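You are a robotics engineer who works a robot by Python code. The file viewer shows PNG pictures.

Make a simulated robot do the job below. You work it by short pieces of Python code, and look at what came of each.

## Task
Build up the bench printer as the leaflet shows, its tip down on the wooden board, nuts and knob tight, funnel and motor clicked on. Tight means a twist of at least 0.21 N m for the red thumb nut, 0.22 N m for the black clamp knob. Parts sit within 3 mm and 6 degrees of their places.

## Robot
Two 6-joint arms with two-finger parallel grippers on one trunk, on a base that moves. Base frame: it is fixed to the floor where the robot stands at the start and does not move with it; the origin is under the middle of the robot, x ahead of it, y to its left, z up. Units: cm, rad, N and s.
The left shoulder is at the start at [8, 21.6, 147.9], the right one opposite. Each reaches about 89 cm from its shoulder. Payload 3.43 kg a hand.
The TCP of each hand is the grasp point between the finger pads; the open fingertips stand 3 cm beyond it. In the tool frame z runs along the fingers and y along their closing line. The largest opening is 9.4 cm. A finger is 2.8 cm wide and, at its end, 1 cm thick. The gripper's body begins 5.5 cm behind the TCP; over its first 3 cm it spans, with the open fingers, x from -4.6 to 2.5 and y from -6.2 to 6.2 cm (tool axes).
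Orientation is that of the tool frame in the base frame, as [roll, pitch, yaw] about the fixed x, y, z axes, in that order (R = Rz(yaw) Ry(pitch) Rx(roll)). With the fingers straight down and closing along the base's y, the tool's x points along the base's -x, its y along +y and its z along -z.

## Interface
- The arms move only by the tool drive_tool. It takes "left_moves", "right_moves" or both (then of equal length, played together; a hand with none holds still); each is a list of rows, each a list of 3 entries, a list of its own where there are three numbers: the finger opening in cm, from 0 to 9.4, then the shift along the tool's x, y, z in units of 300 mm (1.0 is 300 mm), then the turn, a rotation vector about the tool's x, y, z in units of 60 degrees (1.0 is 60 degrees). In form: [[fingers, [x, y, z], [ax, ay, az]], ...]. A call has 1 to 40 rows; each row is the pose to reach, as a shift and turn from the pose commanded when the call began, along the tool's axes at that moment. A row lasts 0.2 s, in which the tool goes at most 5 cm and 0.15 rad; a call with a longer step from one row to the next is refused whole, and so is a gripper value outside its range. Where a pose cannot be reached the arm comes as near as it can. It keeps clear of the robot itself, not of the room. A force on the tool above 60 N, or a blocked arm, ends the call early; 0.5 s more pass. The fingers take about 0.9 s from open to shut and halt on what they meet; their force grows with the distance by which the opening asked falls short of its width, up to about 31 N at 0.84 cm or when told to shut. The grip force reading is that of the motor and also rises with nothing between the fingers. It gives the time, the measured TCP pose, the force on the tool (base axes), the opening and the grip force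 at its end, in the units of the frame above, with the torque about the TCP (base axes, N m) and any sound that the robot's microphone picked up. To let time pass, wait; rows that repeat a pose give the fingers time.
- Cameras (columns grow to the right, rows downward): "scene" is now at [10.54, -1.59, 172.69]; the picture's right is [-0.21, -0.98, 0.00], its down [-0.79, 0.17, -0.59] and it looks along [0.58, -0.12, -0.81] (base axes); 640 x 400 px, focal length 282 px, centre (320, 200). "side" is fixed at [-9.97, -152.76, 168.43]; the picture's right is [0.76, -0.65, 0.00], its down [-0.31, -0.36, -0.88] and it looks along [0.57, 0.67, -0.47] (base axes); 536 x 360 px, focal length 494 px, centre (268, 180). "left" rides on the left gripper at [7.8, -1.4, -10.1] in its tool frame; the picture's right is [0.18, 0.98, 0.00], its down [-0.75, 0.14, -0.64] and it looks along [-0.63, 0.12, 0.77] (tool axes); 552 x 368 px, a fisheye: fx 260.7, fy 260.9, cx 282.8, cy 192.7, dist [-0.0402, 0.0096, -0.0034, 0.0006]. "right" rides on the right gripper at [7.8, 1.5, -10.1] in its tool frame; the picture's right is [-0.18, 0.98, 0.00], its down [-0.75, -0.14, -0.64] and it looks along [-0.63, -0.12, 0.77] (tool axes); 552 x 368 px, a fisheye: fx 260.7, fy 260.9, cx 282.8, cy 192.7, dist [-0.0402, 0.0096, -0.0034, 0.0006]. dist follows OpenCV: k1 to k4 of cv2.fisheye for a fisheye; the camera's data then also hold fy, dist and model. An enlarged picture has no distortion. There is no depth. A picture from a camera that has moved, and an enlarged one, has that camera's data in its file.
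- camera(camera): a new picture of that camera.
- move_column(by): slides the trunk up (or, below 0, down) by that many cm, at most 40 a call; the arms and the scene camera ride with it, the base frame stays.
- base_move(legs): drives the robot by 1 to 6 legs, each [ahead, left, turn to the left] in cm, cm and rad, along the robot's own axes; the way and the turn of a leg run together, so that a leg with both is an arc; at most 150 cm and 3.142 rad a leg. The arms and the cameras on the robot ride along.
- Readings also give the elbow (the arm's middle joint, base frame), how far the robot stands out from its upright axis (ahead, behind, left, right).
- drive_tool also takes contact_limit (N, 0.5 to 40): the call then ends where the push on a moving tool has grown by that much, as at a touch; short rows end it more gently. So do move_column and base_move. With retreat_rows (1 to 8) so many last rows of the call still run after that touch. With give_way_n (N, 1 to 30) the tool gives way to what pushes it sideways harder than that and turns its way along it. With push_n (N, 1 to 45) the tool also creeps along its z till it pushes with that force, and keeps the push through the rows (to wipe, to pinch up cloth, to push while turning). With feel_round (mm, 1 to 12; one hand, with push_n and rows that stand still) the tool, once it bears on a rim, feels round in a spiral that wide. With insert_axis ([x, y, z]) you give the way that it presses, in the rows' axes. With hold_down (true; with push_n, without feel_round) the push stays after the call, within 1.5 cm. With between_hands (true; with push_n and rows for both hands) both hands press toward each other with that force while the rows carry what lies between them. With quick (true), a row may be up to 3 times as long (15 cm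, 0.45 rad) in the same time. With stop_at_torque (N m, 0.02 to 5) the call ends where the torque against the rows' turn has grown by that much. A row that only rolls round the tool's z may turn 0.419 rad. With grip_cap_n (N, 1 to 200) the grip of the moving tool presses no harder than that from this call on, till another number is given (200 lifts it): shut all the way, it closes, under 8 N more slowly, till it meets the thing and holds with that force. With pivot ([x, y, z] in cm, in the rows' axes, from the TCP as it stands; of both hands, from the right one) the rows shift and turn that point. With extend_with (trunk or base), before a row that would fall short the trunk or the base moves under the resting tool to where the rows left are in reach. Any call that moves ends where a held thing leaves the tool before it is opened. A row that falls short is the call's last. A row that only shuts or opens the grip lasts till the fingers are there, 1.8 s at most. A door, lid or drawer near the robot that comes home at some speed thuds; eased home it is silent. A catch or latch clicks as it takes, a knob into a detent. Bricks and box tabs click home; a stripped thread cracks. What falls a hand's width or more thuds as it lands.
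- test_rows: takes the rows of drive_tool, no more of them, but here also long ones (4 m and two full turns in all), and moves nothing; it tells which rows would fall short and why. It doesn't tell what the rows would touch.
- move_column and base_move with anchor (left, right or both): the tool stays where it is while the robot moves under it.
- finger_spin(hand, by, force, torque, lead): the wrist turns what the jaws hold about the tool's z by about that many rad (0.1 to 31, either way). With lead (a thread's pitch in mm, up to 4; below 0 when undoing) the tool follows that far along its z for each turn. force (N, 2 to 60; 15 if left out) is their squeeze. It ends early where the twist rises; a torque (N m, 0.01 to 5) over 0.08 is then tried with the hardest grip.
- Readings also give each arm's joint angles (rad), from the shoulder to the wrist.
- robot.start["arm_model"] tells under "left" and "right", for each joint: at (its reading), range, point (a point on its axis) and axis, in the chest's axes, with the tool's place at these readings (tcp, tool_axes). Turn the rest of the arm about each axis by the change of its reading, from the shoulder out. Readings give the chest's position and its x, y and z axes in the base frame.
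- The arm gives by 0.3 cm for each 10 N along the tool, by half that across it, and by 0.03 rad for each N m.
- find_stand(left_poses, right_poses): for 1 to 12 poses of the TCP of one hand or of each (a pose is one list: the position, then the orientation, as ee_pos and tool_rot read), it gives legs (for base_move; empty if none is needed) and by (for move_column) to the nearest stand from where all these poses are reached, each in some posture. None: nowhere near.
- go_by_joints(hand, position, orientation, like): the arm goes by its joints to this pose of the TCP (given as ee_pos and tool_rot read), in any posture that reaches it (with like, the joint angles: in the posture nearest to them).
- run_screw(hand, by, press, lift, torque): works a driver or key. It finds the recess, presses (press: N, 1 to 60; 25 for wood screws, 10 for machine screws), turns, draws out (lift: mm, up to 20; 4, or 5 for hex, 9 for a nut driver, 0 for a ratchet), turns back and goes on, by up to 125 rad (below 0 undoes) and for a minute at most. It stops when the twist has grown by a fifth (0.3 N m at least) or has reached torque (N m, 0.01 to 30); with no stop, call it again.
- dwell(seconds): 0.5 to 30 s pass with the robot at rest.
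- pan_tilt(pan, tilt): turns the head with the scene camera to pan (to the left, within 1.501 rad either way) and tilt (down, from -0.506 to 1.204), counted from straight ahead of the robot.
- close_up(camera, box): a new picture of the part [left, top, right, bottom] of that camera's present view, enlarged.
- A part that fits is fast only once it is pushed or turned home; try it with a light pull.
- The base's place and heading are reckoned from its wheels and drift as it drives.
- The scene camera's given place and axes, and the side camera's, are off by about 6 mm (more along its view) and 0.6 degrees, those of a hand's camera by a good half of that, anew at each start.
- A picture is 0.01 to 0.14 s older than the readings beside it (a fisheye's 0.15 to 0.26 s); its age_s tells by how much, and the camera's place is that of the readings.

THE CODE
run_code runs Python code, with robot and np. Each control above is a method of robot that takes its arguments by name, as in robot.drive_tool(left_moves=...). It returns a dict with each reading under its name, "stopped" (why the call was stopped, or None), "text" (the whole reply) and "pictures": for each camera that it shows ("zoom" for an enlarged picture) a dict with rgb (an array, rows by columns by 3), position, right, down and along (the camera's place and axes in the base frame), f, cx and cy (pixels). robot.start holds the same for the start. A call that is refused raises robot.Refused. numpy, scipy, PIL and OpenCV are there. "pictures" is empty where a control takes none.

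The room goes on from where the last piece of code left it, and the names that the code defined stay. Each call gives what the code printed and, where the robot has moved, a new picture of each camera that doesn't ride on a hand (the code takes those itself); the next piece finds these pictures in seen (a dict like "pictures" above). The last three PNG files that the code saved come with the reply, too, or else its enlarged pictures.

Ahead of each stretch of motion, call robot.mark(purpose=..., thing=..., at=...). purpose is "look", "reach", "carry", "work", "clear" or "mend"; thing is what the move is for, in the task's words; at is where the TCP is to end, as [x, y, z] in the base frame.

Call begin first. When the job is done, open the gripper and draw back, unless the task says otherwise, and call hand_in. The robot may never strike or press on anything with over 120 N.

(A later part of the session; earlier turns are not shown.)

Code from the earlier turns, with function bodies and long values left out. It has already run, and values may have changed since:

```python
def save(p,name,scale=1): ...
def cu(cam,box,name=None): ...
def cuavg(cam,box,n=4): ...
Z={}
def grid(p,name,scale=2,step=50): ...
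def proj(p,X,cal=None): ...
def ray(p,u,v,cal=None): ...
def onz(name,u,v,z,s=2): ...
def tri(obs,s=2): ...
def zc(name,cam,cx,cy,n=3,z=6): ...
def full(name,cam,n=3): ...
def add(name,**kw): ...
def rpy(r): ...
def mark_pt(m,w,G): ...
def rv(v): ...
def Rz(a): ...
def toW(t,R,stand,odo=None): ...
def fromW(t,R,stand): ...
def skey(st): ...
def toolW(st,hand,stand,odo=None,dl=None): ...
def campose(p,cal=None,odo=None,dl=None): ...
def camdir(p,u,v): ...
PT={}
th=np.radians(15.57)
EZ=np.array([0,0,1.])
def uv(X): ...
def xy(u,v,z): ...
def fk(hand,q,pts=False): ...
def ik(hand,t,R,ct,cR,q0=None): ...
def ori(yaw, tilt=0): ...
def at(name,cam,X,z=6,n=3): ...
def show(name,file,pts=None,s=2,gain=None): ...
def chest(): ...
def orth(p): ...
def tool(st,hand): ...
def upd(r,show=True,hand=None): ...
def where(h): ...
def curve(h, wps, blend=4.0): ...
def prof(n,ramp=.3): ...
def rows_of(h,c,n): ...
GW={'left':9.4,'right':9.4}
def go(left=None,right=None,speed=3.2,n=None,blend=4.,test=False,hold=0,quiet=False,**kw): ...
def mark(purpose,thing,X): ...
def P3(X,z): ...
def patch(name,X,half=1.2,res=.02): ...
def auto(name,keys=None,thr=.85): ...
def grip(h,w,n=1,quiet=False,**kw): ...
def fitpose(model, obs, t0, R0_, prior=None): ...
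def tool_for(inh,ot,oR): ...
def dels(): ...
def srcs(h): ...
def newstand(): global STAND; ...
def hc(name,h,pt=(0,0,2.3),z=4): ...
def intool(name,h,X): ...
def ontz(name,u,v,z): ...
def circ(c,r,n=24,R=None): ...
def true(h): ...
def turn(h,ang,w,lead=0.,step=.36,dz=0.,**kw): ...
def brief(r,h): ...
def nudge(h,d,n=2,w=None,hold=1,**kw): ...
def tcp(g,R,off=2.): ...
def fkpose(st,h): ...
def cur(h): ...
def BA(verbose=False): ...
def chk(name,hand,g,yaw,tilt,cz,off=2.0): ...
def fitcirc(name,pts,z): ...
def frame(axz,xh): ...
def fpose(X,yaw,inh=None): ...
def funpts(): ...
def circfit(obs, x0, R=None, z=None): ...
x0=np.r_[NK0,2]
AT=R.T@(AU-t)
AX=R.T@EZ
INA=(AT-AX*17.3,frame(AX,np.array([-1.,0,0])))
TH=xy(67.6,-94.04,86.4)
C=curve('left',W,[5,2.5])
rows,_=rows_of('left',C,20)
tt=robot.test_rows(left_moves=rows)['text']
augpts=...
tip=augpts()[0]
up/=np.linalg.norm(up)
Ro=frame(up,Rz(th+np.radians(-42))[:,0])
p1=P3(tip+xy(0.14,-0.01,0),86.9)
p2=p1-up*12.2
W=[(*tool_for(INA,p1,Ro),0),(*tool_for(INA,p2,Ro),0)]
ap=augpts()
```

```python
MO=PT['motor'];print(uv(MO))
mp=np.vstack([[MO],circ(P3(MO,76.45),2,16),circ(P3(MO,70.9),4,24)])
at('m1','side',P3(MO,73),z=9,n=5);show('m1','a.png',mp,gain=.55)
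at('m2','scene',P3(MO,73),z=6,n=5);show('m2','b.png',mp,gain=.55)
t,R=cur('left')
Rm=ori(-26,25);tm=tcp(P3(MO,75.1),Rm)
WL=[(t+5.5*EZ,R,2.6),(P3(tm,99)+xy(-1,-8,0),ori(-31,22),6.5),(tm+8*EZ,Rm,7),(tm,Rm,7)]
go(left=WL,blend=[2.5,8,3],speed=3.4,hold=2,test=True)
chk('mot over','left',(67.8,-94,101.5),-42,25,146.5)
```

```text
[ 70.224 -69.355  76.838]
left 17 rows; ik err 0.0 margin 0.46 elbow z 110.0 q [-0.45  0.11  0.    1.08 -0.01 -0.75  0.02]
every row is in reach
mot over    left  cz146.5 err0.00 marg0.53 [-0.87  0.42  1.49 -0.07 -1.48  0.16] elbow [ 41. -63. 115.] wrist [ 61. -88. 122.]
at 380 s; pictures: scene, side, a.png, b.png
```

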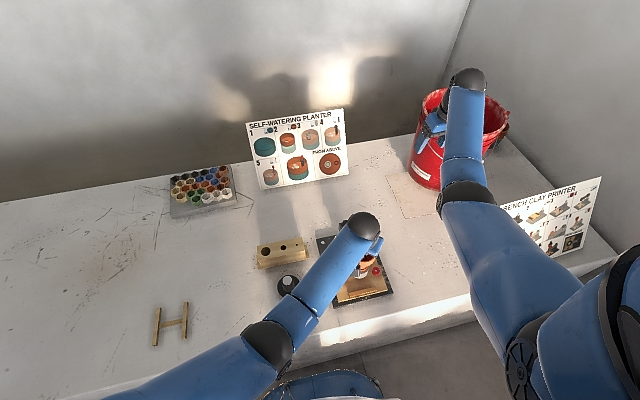

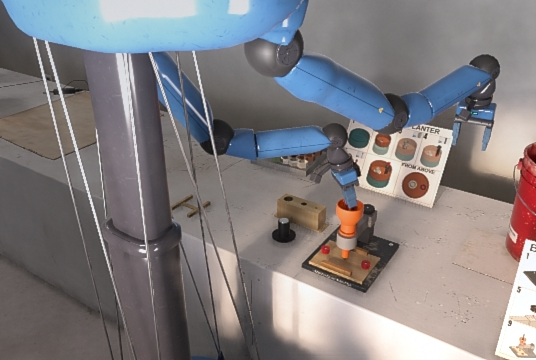

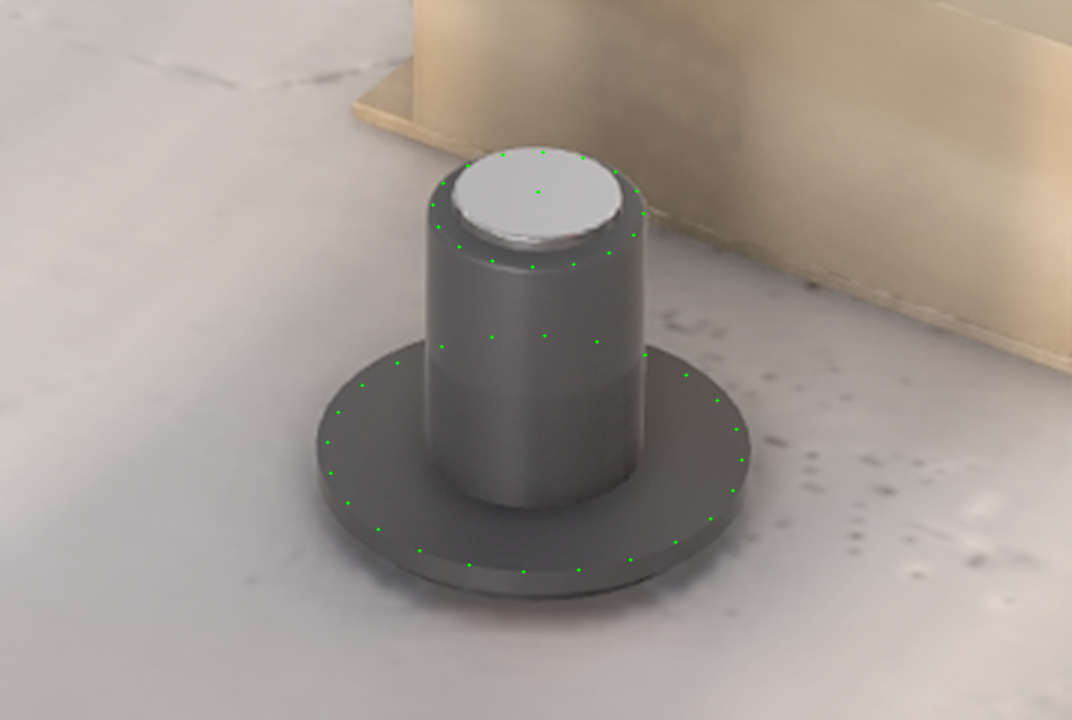

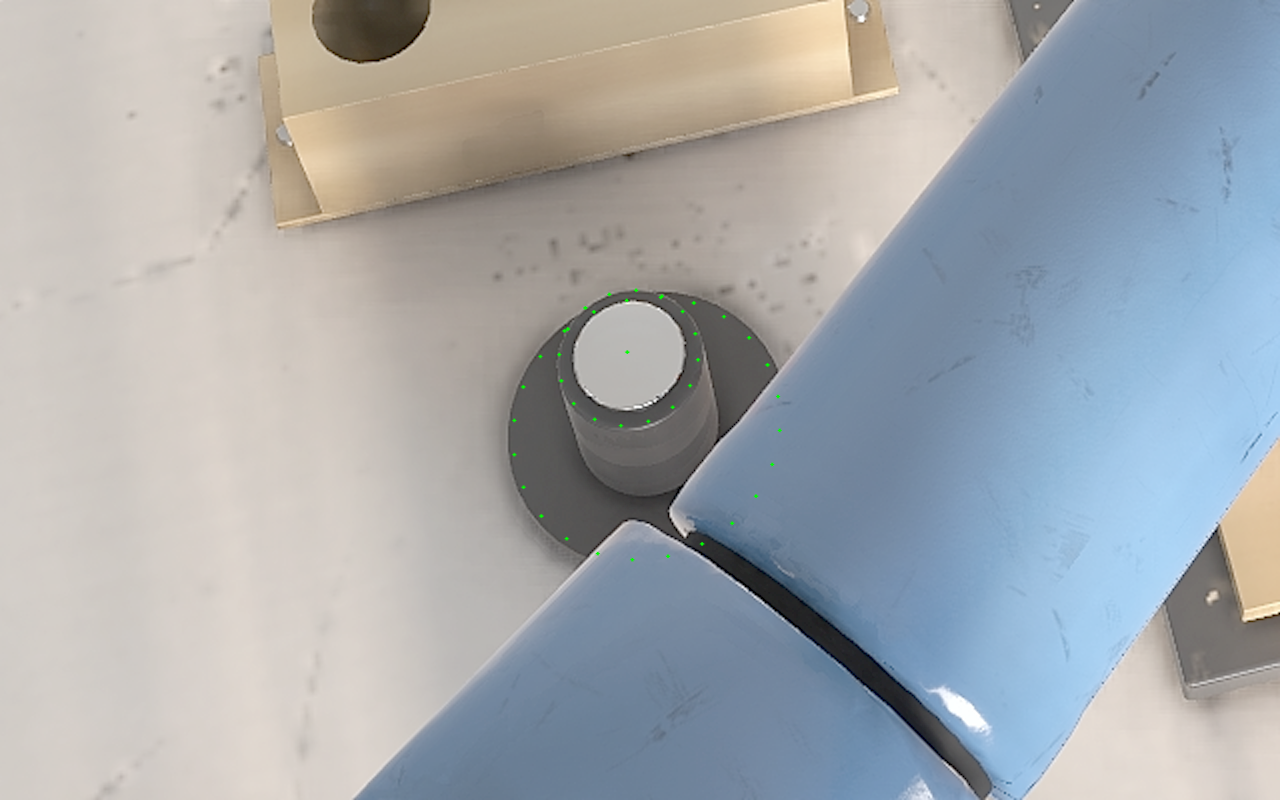

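```python
t,R=cur('left')
mark('clear','auger',t+5.5*EZ)
r=brief(grip('left',2.4,quiet=True),'left')
t,R=cur('left')
WL[0]=(t+5.5*EZ,R,2.6)
mark('reach','motor',tm)
r=brief(go(left=WL,blend=[2.5,8,3],speed=3.2,hold=2,quiet=True),'left')
t,R=cur('left');print(uv(tm),R.T@(P3(MO,75.1)-t))
newstand()
mp=np.vstack([[MO],circ(P3(MO,76.5),2.1,16),circ(P3(MO,71.05),4.2,24)])
at('m3','left',P3(MO,74),z=2.2);show('m3','a.png',mp,gain=.6)
at('m4','side',P3(TH,90),z=7,n=5);show('m4','b.png')
at('m5','scene',P3(TH,90),z=6,n=5);show('m5','c.png')
```

```text
t 380.4 F [-0.5 -0.6 -0.7] T [ 0.02 -0.04 -0.01] w 2.37 0.0 q7 0.155 chest 146.43
left uvz [ 67.36 -93.71  95.51] yaw -42.02 lean u,v [ 12.4  -11.73]
t 384.9 F [ 0.4 -0.5 -0.1] T [ 0.   -0.02  0.02] w 6.86 0.1 q7 0.024 chest 146.43
left uvz [ 69.61 -68.85  76.9 ] yaw -25.95 lean u,v [ 22.39 -10.31]
[ 69.464 -68.984  76.913] [ 0.06  -0.197  1.953]
at 385 s; pictures: scene, side, a.png, b.png, c.png
```

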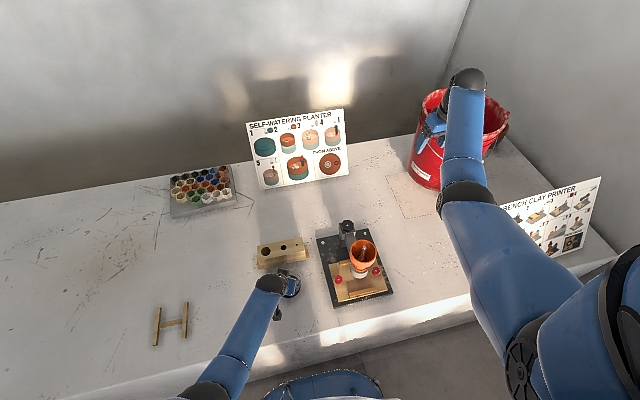

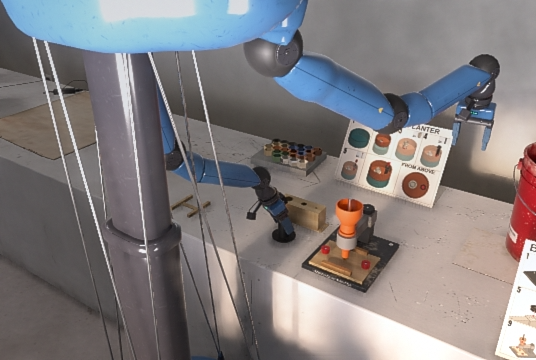

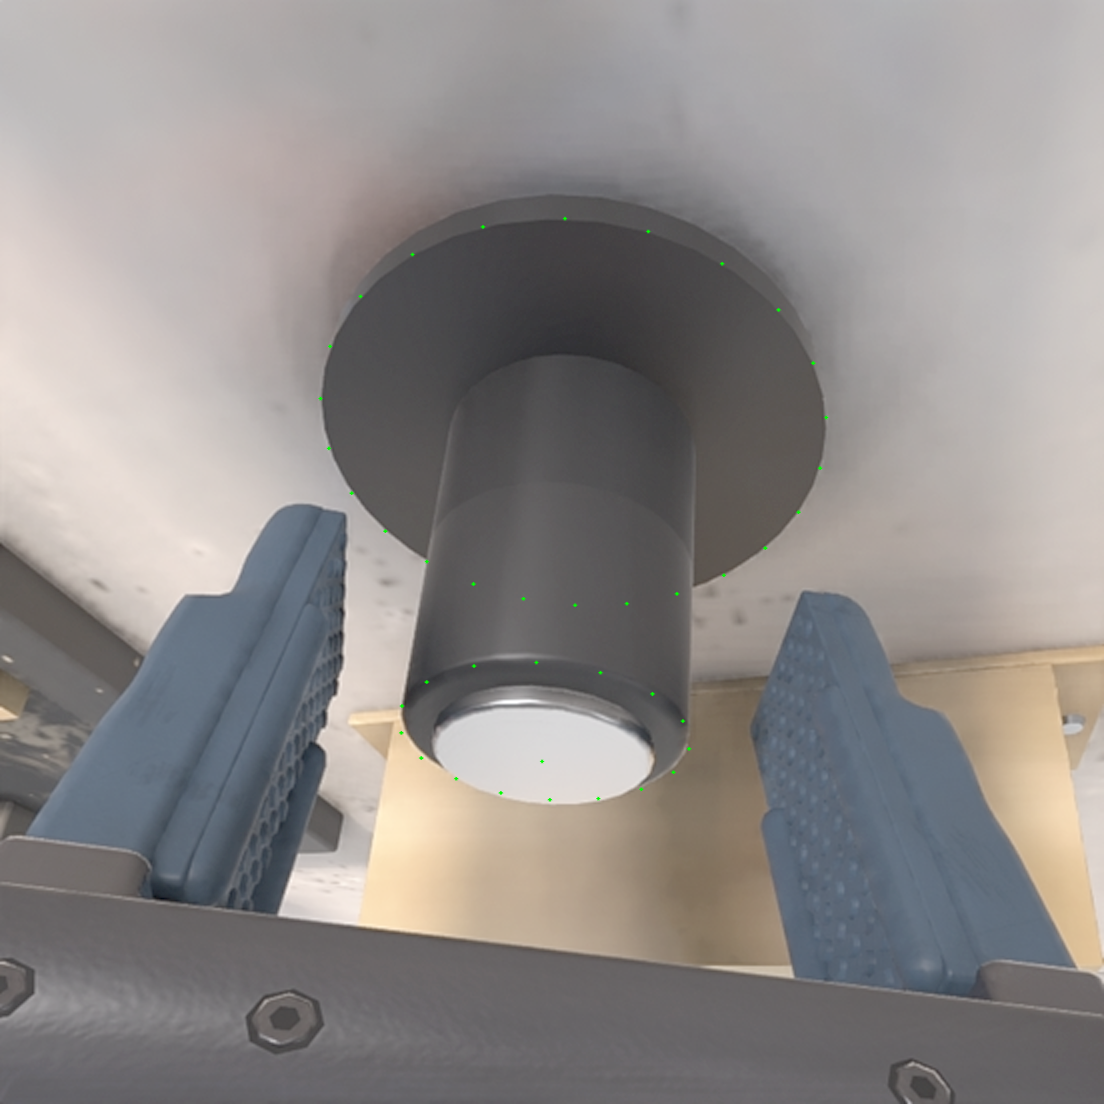

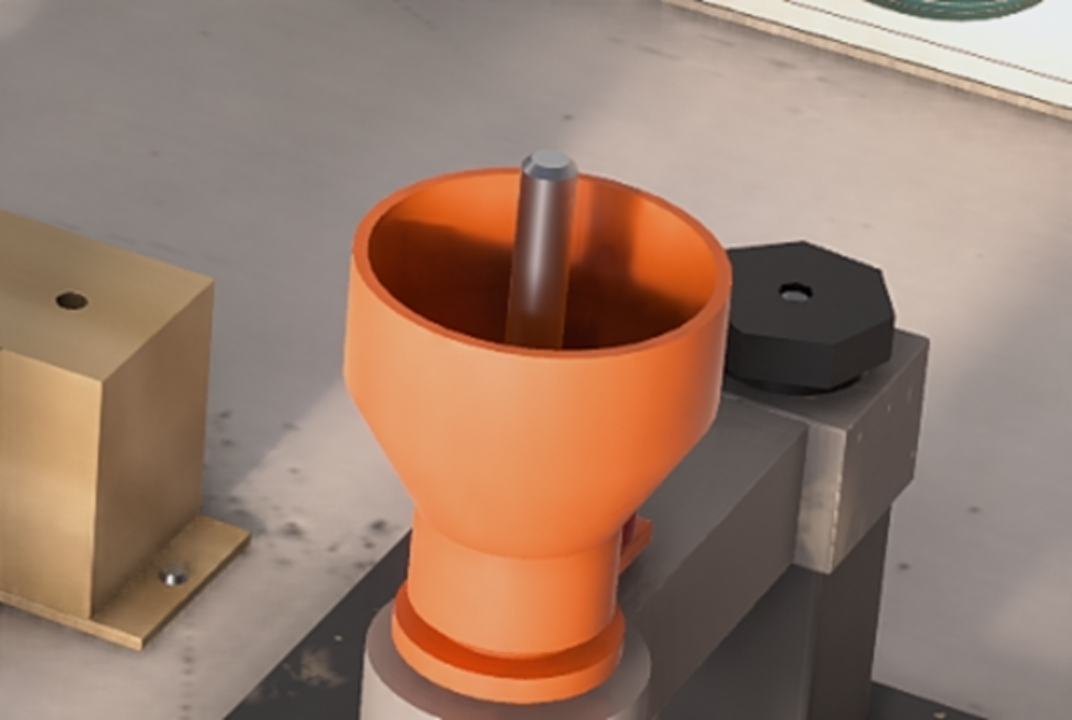

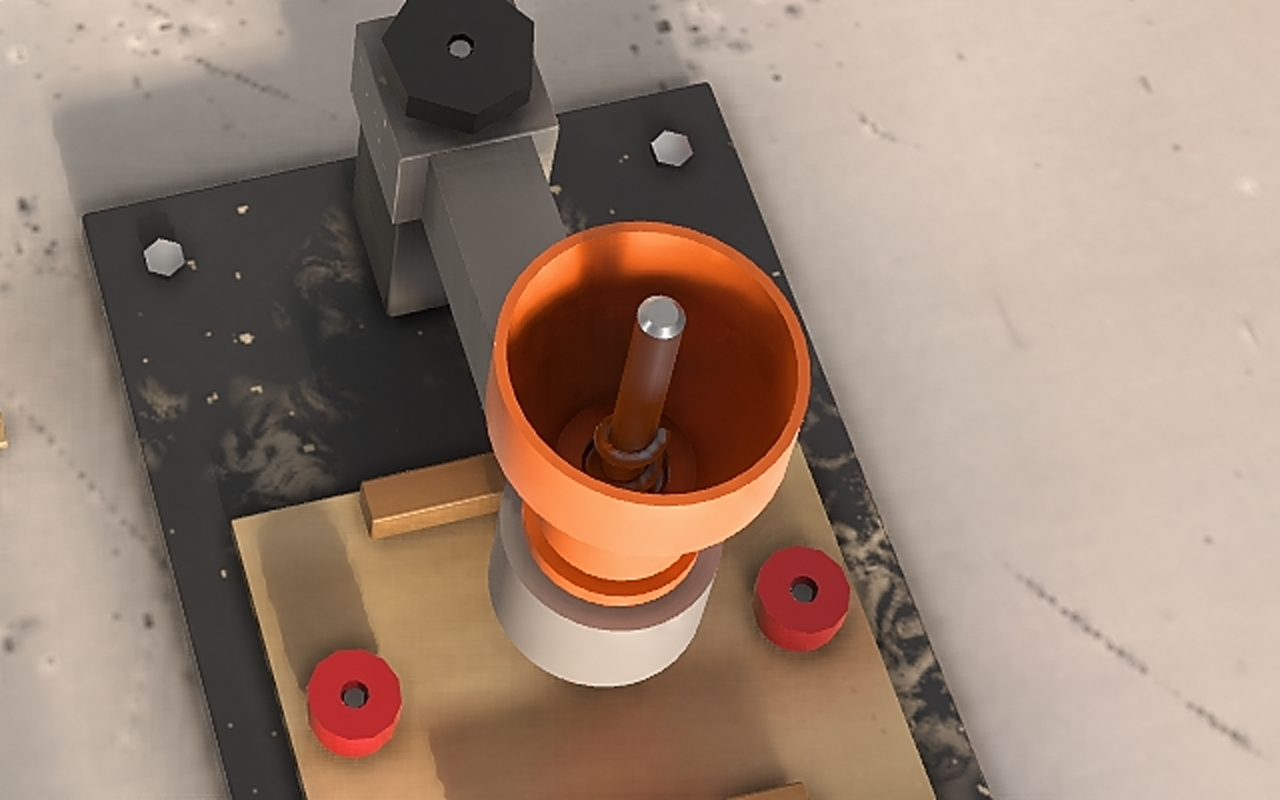

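```python
add('m5',boltL=(164,257),boltR=(671,147),N_L=(354.5,694),N_R=(804,589),B_BL=(232,520));auto('m5');BA()
r5={'m5':(2,[(494,360),(503,312),(535,265),(585,232),(640,221),(700,230),(750,257),(790,303),(810,370),(798,425),(765,472),(720,498),(660,506),(600,495),(545,462),(508,413)])}
r4={'m4':(2,[(353,250),(370,211),(420,180),(490,167),(600,178),(670,205),(715,240),(731,280),(712,320),(660,348),(570,358),(480,348),(410,322),(368,287)])}
c5,_=circfit(r5,x0,z=92.5);c4,_=circfit(r4,x0,z=92.5)
AUT,e=tri([('m5',660.5,313),('m4',550,159)]);print(uv(AUT),e,uv(onz('m5',660.5,313,94.85)),uv(onz('m4',550,159,94.85)))
s=[0.03/30,-0.17/30,0]
r=brief(robot.drive_tool(left_moves=[[5.6,s,[0,0,0]],[2.8,s,[0,0,0]],[2.8,s,[0,0,0]]]),'left');GW['left']=2.8
at('m6','left',P3(MO,74),z=2.8,n=5);show('m6','a.png',mp,gain=.6)
at('m7','side',P3(MO,73),z=8);show('m7','b.png',mp,gain=.6)
```

```text
m5 5 marks, mean shift u,v [-0.052 -0.03 ]
rms 0.5108805595964433 bad [('l2_rack', 'pin', np.float64(3.3)), ('s2_rg', 't++', np.float64(3.6))]
odo 20 [-0.609  0.567] -0.0079 [0.116 0.113 0.002]
centre [ 67.533 -93.986  92.5  ] R 3.993 rms 0.042
centre [ 67.527 -93.979  92.5  ] R 3.965 rms 0.04
[ 67.628 -93.93   94.945] 0.009838895795279967 [ 67.664 -93.949  94.85 ] [ 67.793 -93.869  94.85 ]
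t 385.9 F [1.4 0.2 0.2] T [-0.03  0.05 -0.02] w 4.08 31.4 q7 0.023 chest 146.43
left uvz [ 69.48 -69.01  76.99] yaw -26.01 lean u,v [ 22.31 -10.75]
at 386 s; pictures: scene, side, a.png, b.png
```

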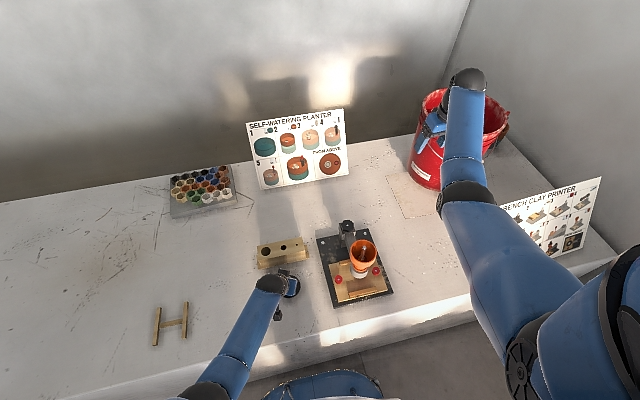

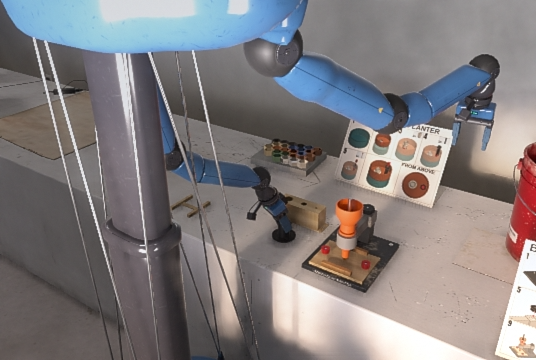

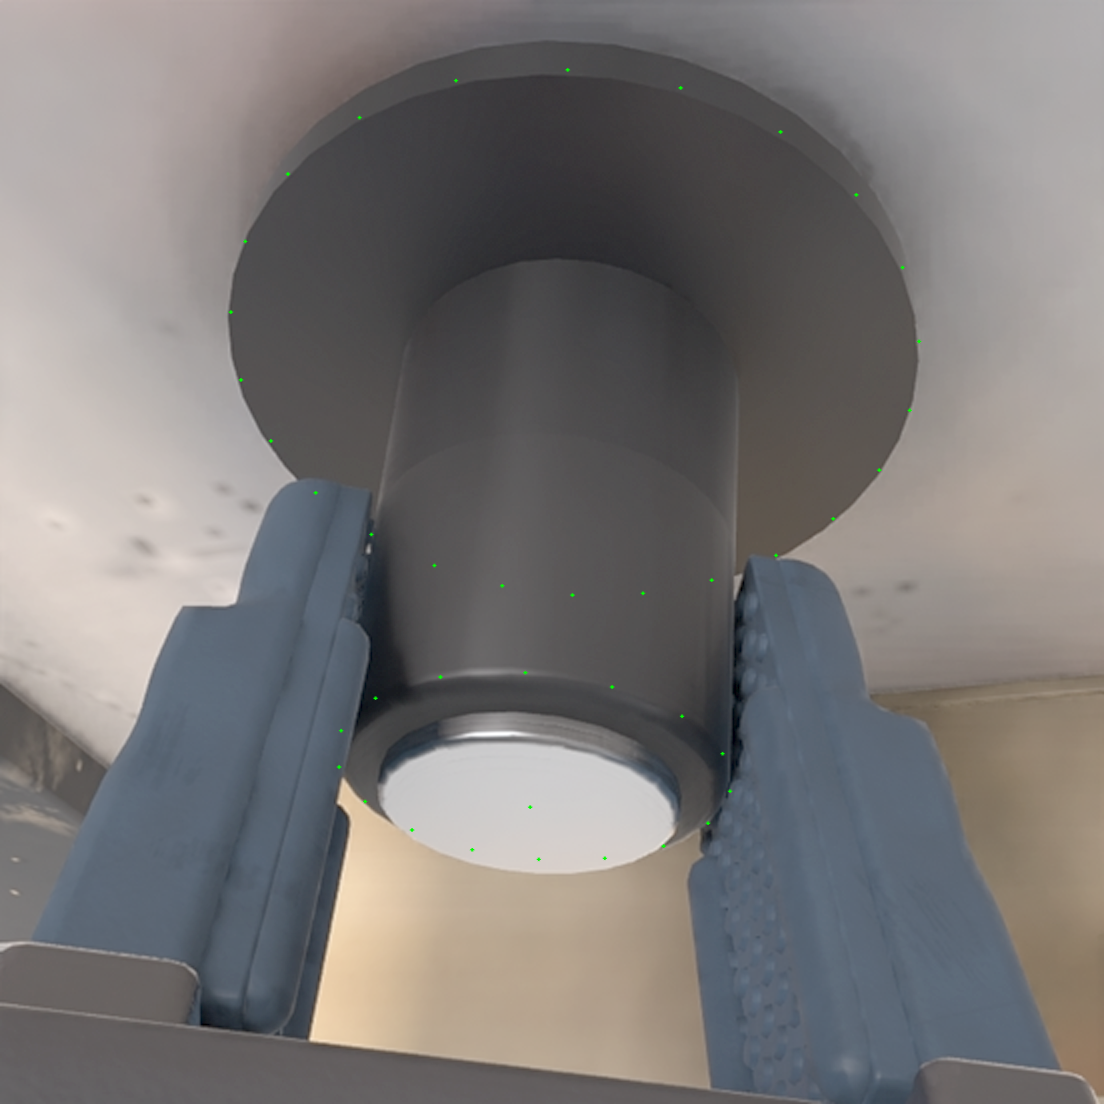

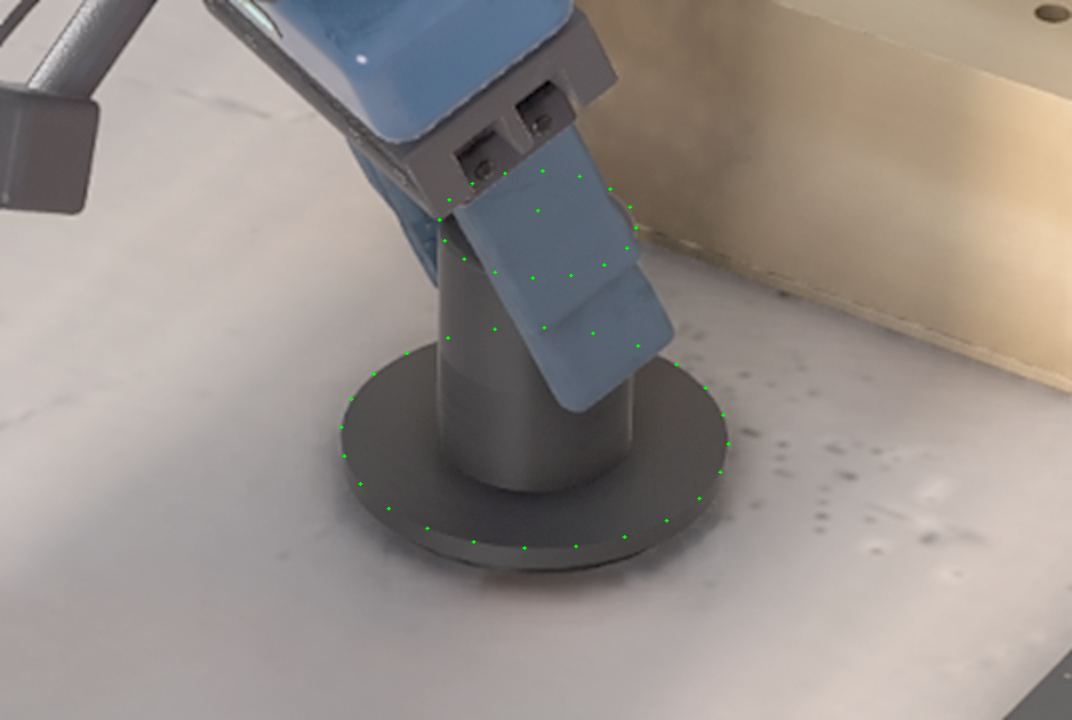

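```python
MFL=[(229,310),(243,240),(287,176),(360,123),(456,86),(565,74),(680,92),(778,137),(853,199),(900,270),(918,345),(908,412),(880,470),(833,520),(241,382),(270,441)]
cm,rm=circfit({'m6':(2,MFL)},np.r_[MO,4.2],z=71.05)
t,R=cur('left')
INM=(R.T@(P3(cm,69.95)-t),frame(R.T@EZ,np.array([-1.,0,0])));print(INM[0])
MT=xy(67.59,-93.96,95.7)
W=[(t+9*EZ,R,2.8),(*fpose(xy(69.3,-77,97.3),-32,INM),2.8),(*fpose(P3(MT,97.8),-42,INM),2.8),(*fpose(MT,-42,INM),2.8)]
C=curve('left',W,[5,6,2]);rows,_=rows_of('left',C,22);tt=robot.test_rows(left_moves=rows)['text'];print(tt)
def motpts():
    t,R=cur('left');f=t+R@INM[0];Ro=R@INM[1];a=np.linspace(0,2*np.pi,24,endpoint=False)
    C=np.c_[np.cos(a),np.sin(a),0*a]
    return f+(C*4.2+[0,0,1.1])@Ro.T,f,Ro[:,2]
if tt.startswith('every row'):
    mark('carry','motor',fpose(P3(MT,91.9),-42,INM)[0])
    r=brief(go(left=W,blend=[5,6,2],speed=3.0,hold=2,quiet=True),'left')
    mp,f,a=motpts();print(uv(f),np.degrees(uv(a)))
    newstand()
    rp=circ(c5,4,24)
    at('n1','left',P3(MT,94),z=2.3,n=5);at('n2','side',P3(MT,95),z=8,n=5);at('n3','scene',P3(MT,94),z=6,n=5)
    show('n1','a.png',np.vstack([mp,rp]),gain=.7);show('n2','b.png',np.vstack([mp,rp]),gain=.7);show('n3','c.png',np.vstack([mp,rp]),gain=.7)
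```

```text
centre [ 70.266 -69.385  71.05 ] R 4.205 rms 0.012
[2.182 0.015 6.746]
every row is in reach
t 390.4 F [ 0.7 -0.2 -1.4] T [-0.02 -0.01  0.03] w 4.08 30.9 q7 0.168 chest 146.43
left uvz [ 66.8  -93.5  102.65] yaw -41.89 lean u,v [ 18.24 -16.15]
[ 67.447 -94.043  95.611] [ 0.065 -0.318 57.295]
at 390 s; pictures: scene, side, a.png, b.png, c.png
```

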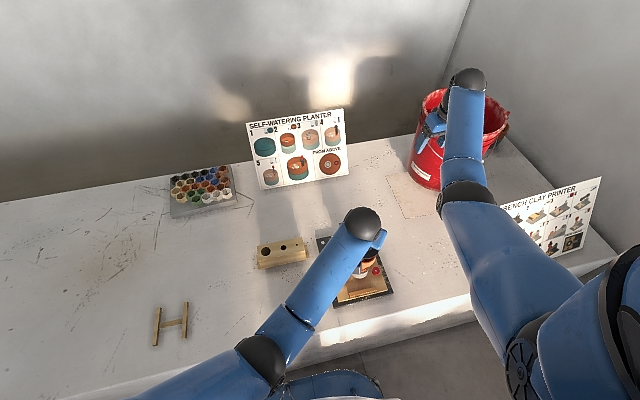

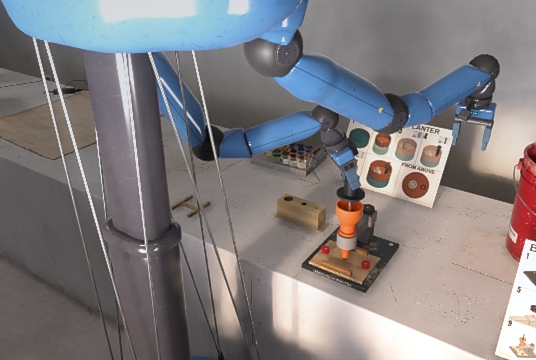

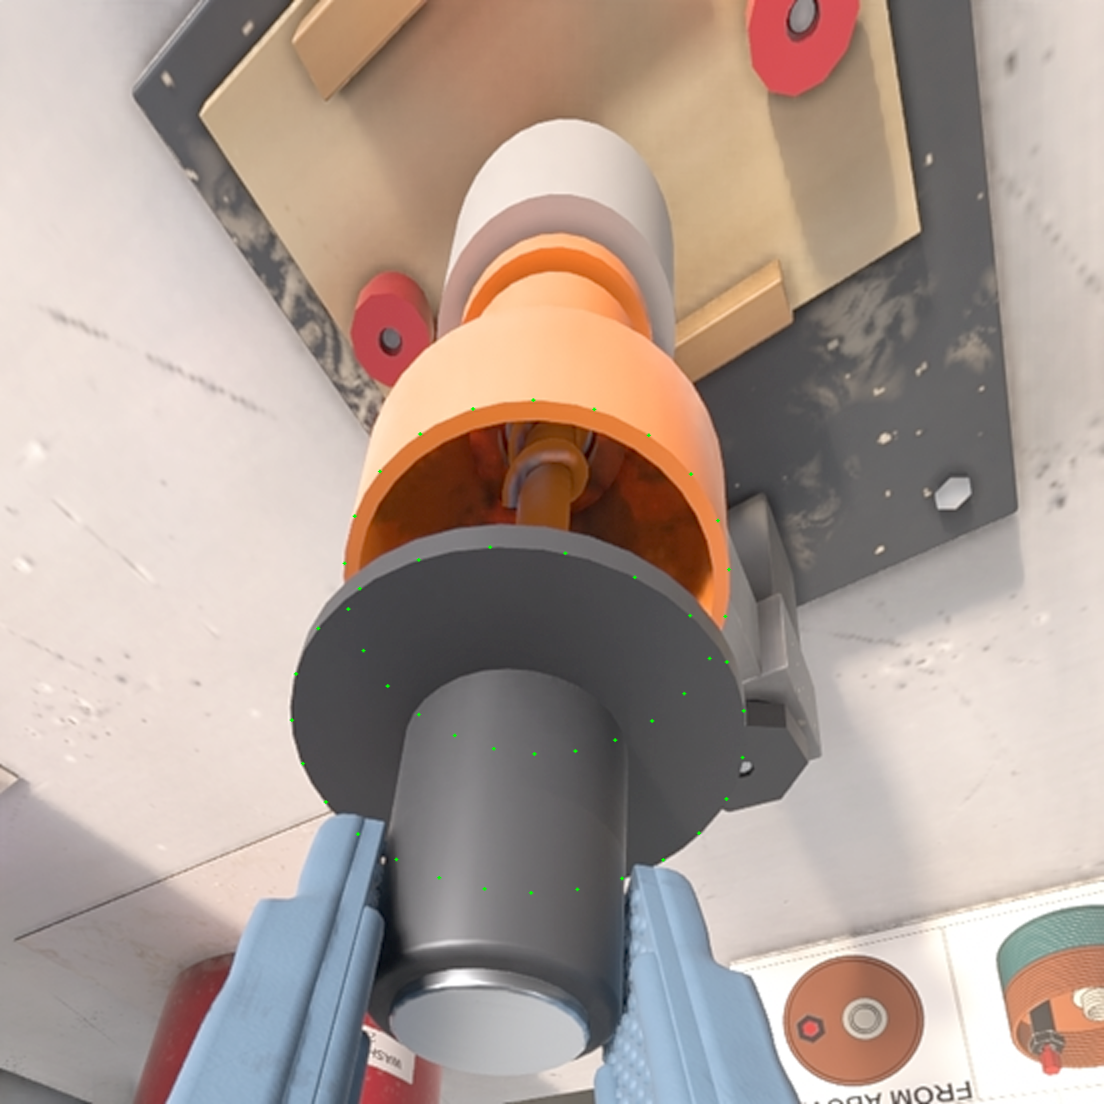

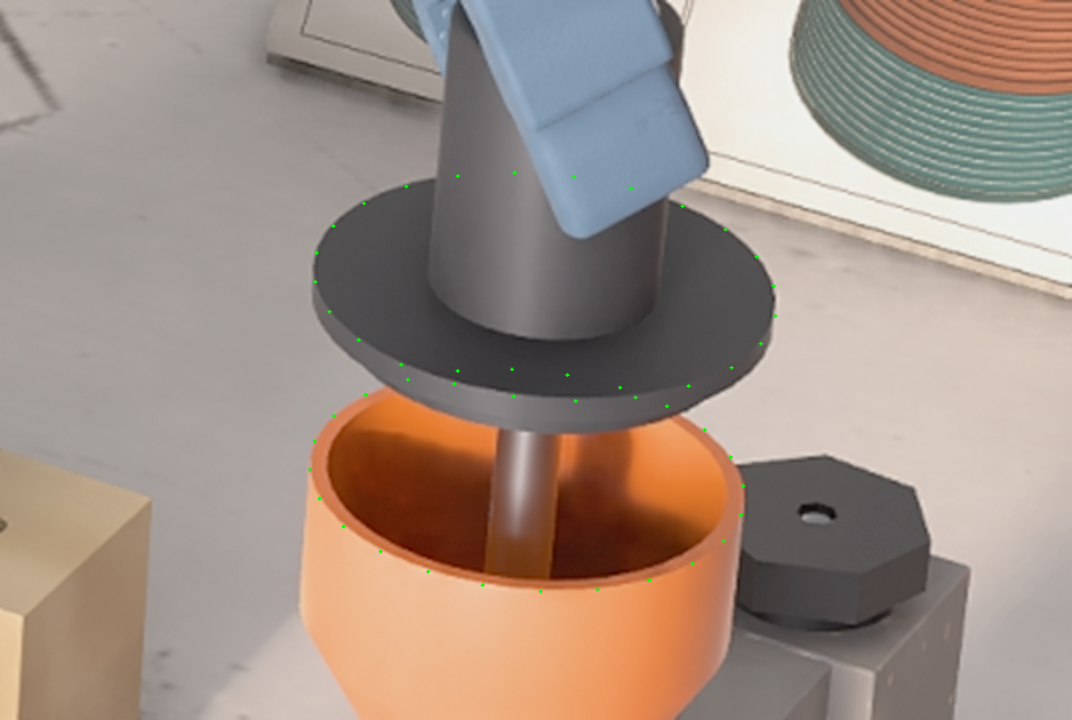

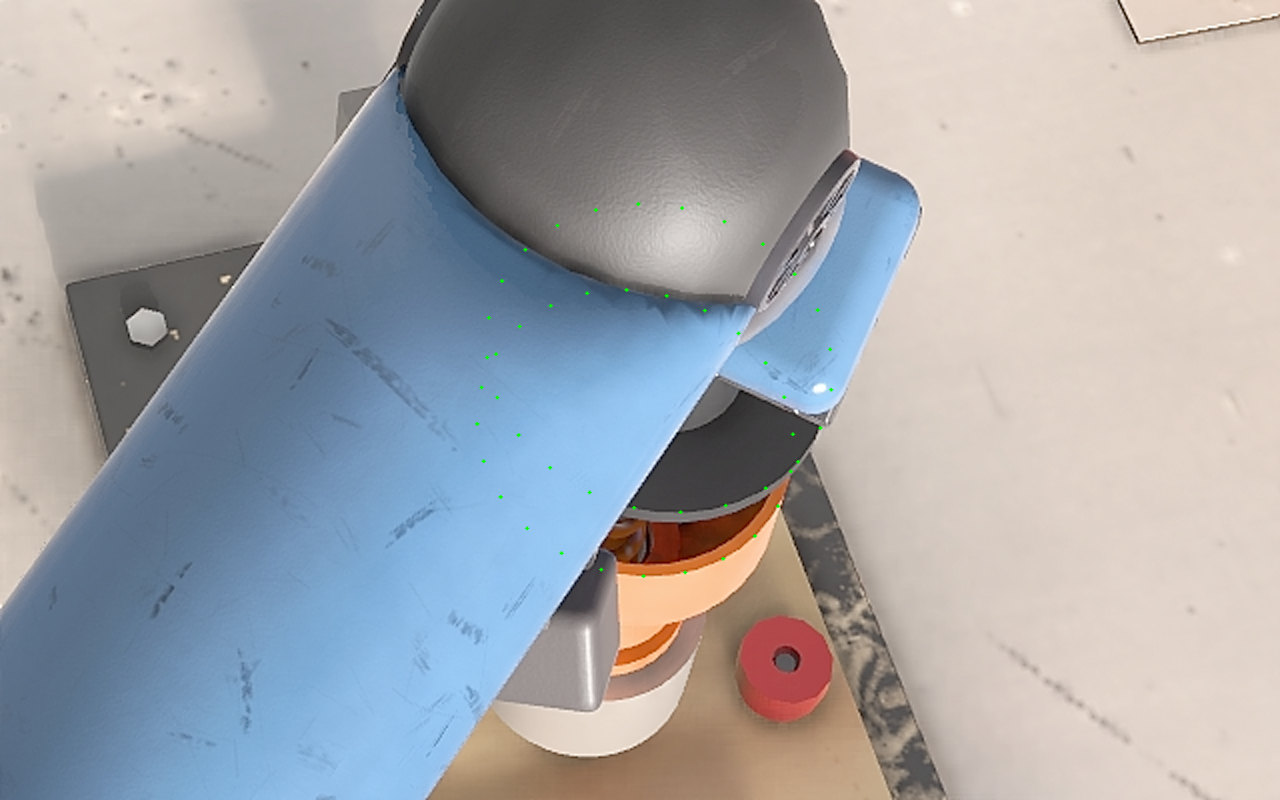

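```python
cr,_=circfit({'n1':(2,[(344,565),(354,517),(380,471),(420,435),(472,410),(535,401),(596,411),(650,437),(692,476),(718,522),(729,570),(726,615)])},x0,z=92.5)
t,R=cur('left');d=P3(cr+0.4*(AUT-c5)-f,0);print(uv(d))
assert np.linalg.norm(d)<.35
r=brief(go(left=[(t+d-0.3*EZ,R,2.8),(t+d*.8-3.75*EZ,R,2.8)],blend=0.15,n=11,hold=1,quiet=True,contact_limit=5),'left')
mp,f,a=motpts();print(uv(f),np.degrees(uv(a)))
at('n4','left',P3(MT,92),z=2.3,n=5);at('n5','side',P3(MT,93),z=8,n=5)
show('n4','a.png',np.vstack([mp,rp]),gain=.7);show('n5','b.png',np.vstack([mp,rp]),gain=.7)
```

```text
centre [ 67.552 -94.005  92.5  ] R 4.013 rms 0.002
[0.143 0.06  0.   ]
t 393.0 F [ 0.  -0.3  0.9] T [-0.08  0.08  0.03] w 4.08 30.8 q7 0.173 chest 146.43
left uvz [ 66.97 -93.42  99.04] yaw -41.83 lean u,v [ 18.18 -16.19]
[ 67.611 -93.963  92.003] [ 0.152 -0.254 57.295]
at 393 s; pictures: scene, side, a.png, b.png
```

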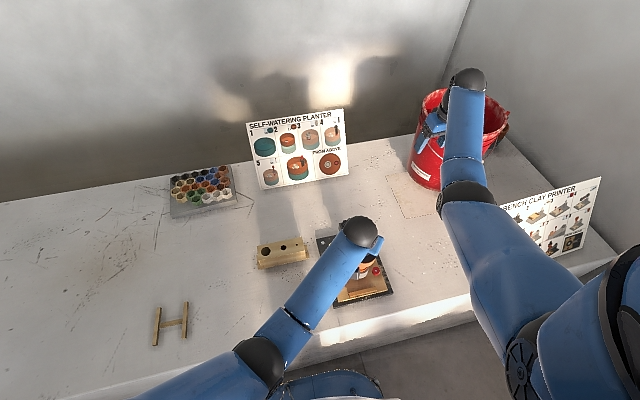

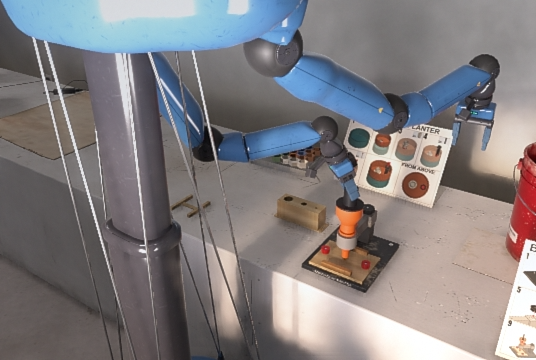

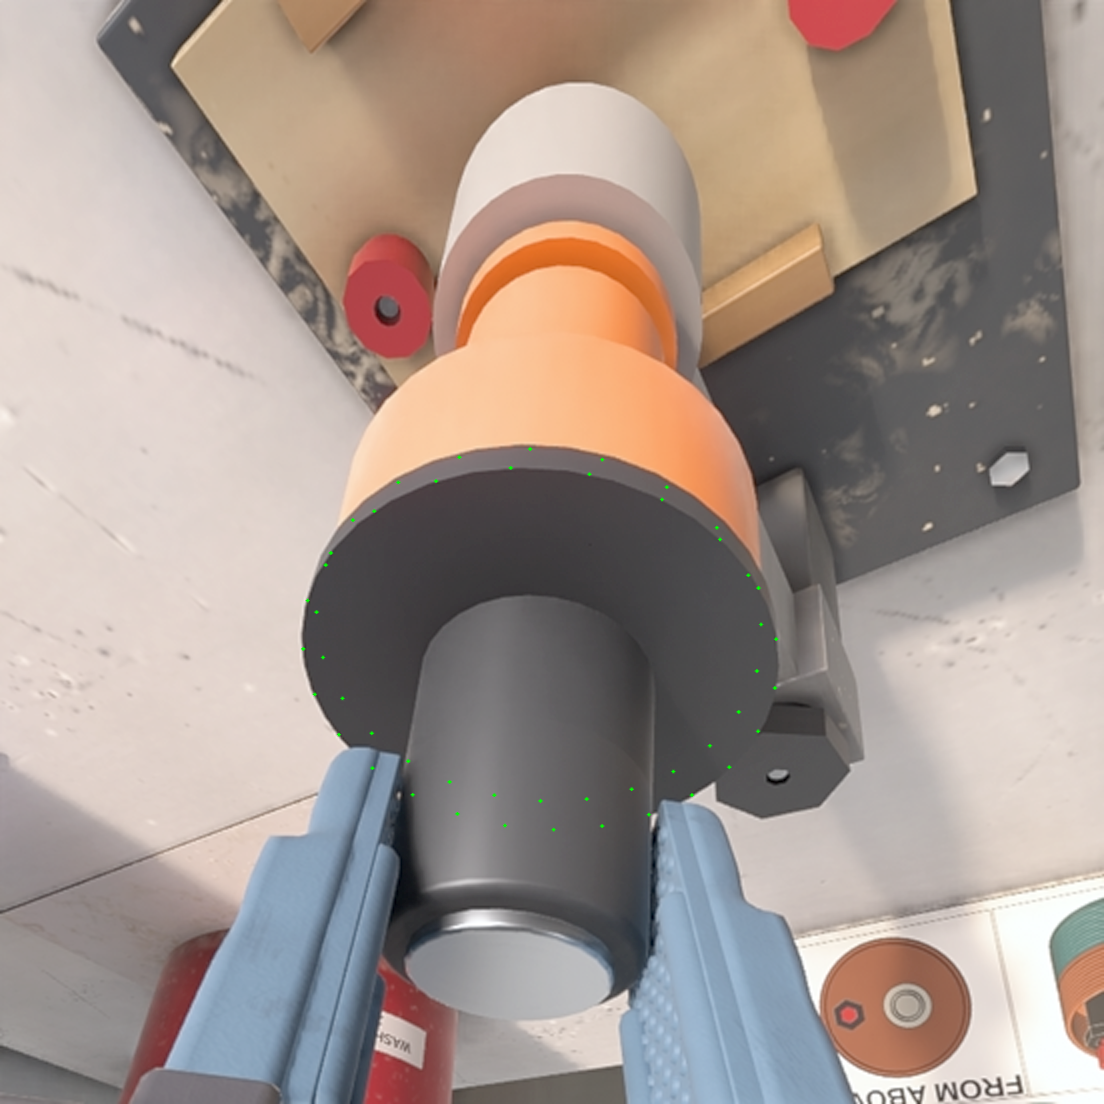

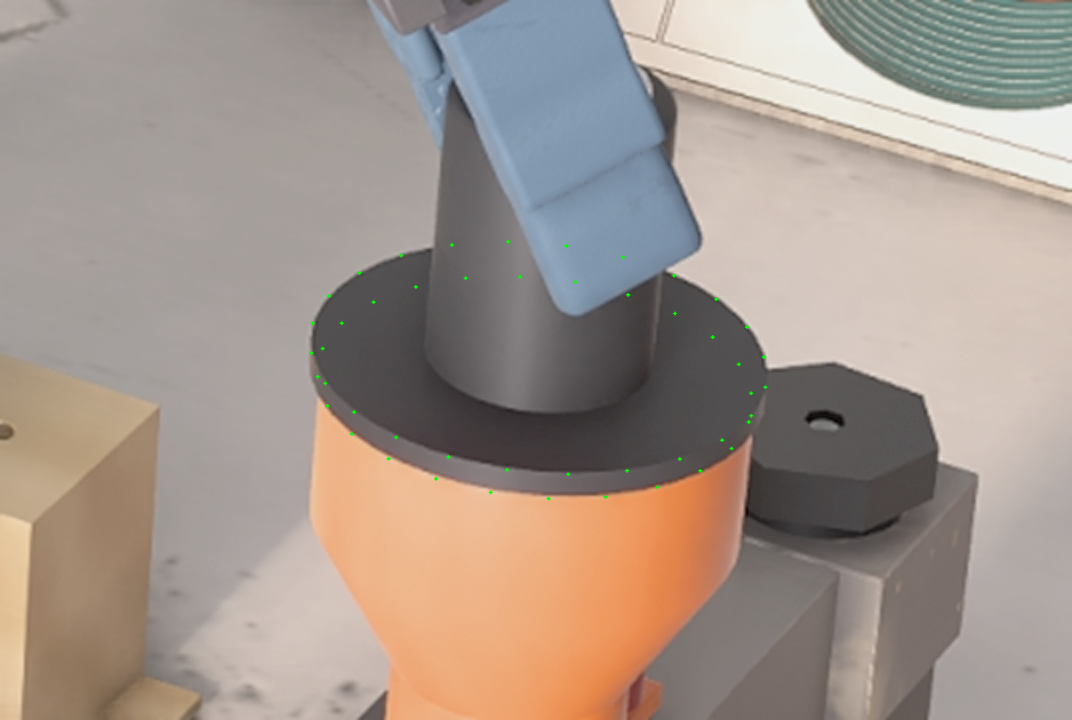

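```python
t,R=cur('left')
mark('work','motor',t-0.15*EZ)
r=brief(robot.drive_tool(left_moves=[[2.8,[0,0,0],[0,0,0]]]*8,push_n=25,insert_axis=(R.T@-EZ).tolist()),'left')
print(r.get('left_mean force'))
mp,f,a=motpts();print(uv(f),np.degrees(uv(a)))
at('n6','left',P3(MT,92),z=2.3,n=5);at('n7','side',P3(MT,88),z=6,n=5)
show('n6','a.png',mp,gain=.7);show('n7','b.png',mp,gain=.8)
```

```text
t 394.8 F [-1.1 -0.6 22.5] T [-0.01  0.02  0.03] w 4.08 31.4 q7 0.164 chest 146.58
left uvz [ 66.97 -93.59  98.83] yaw -42.28 lean u,v [ 18.71 -17.18]
  > heard: snap
[-0.75, 0.18, 18.75]
[ 67.689 -94.248  91.807] [-0.55   0.639 57.29 ]
at 395 s; pictures: scene, side, a.png, b.png
```

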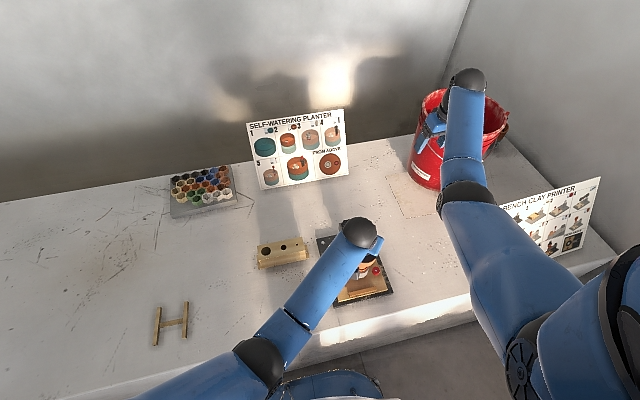

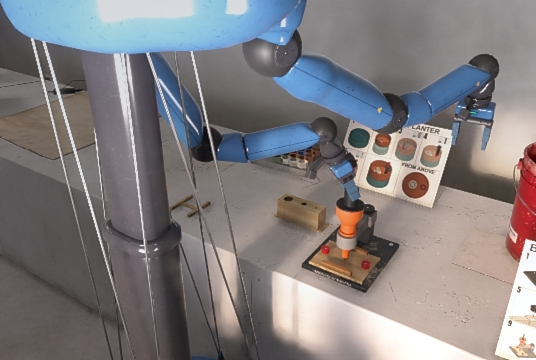

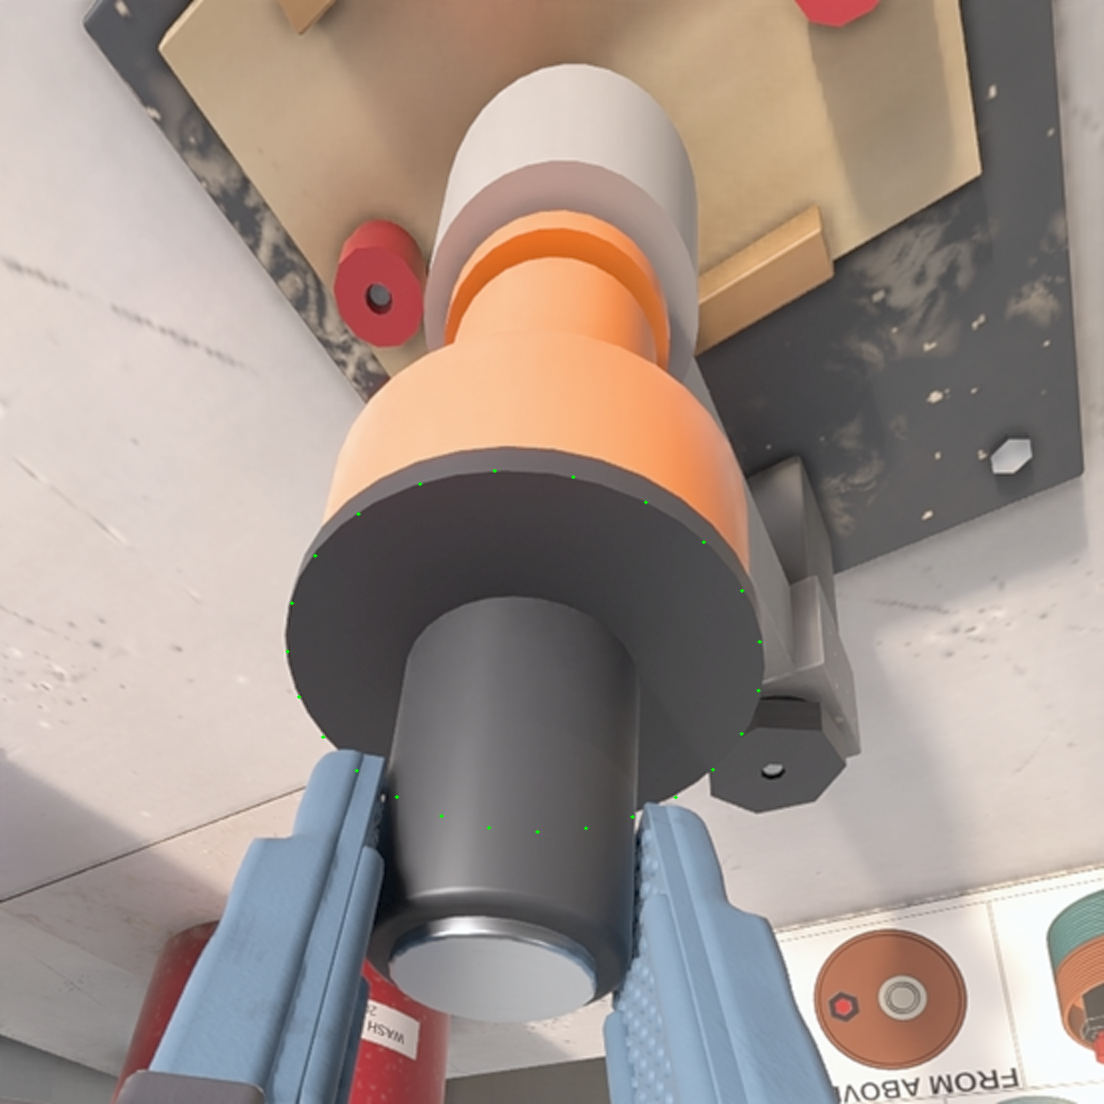

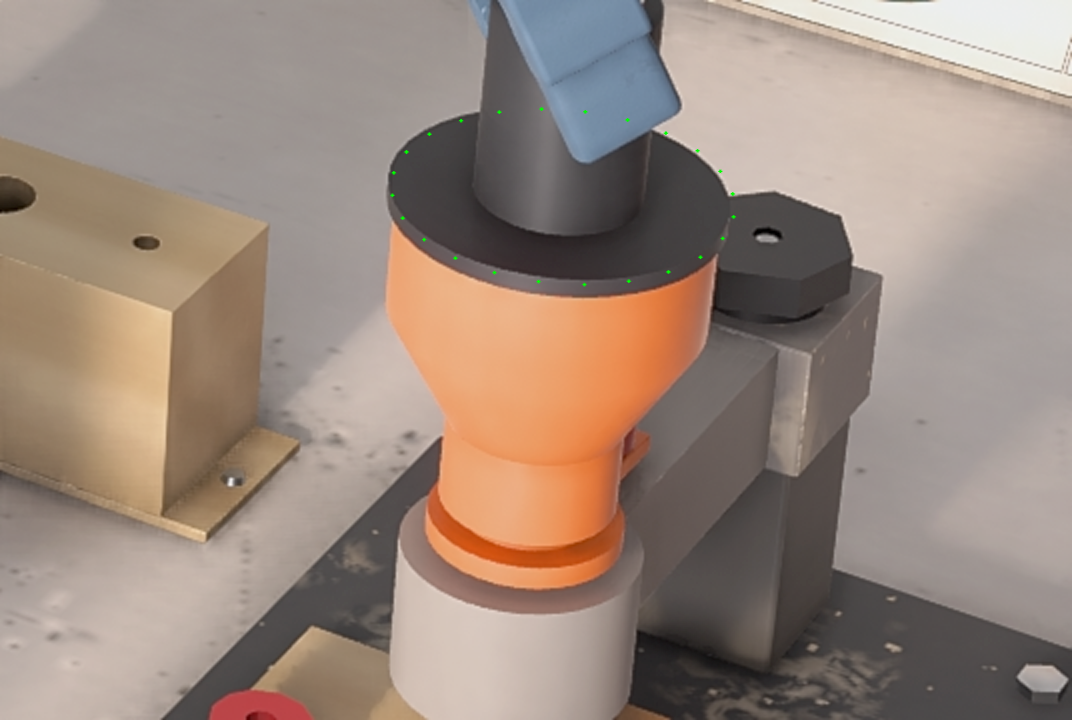

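```python
at('q0','side',P3(MT,88),z=7,n=5)
t,R=cur('left')
mark('work','motor',t+0.3*EZ)
r=brief(nudge('left',(-0.12,0,0.45),n=2,hold=2),'left')
mp,f,a=motpts();print(uv(f),np.degrees(uv(a)))
at('q1','side',P3(MT,88),z=7,n=5)
show('q0','a.png',gain=1.0);show('q1','b.png',gain=1.0)
```

```text
t 395.7 F [ 0.7 -0.4 13.3] T [-0.16 -0.15 -0.01] w 4.08 30.9 q7 0.168 chest 146.39
left uvz [ 66.89 -93.58  98.84] yaw -42.27 lean u,v [ 18.88 -17.04]
[ 67.632 -94.226  91.822] [-0.724  0.493 57.289]
at 396 s; pictures: scene, side, a.png, b.png
```

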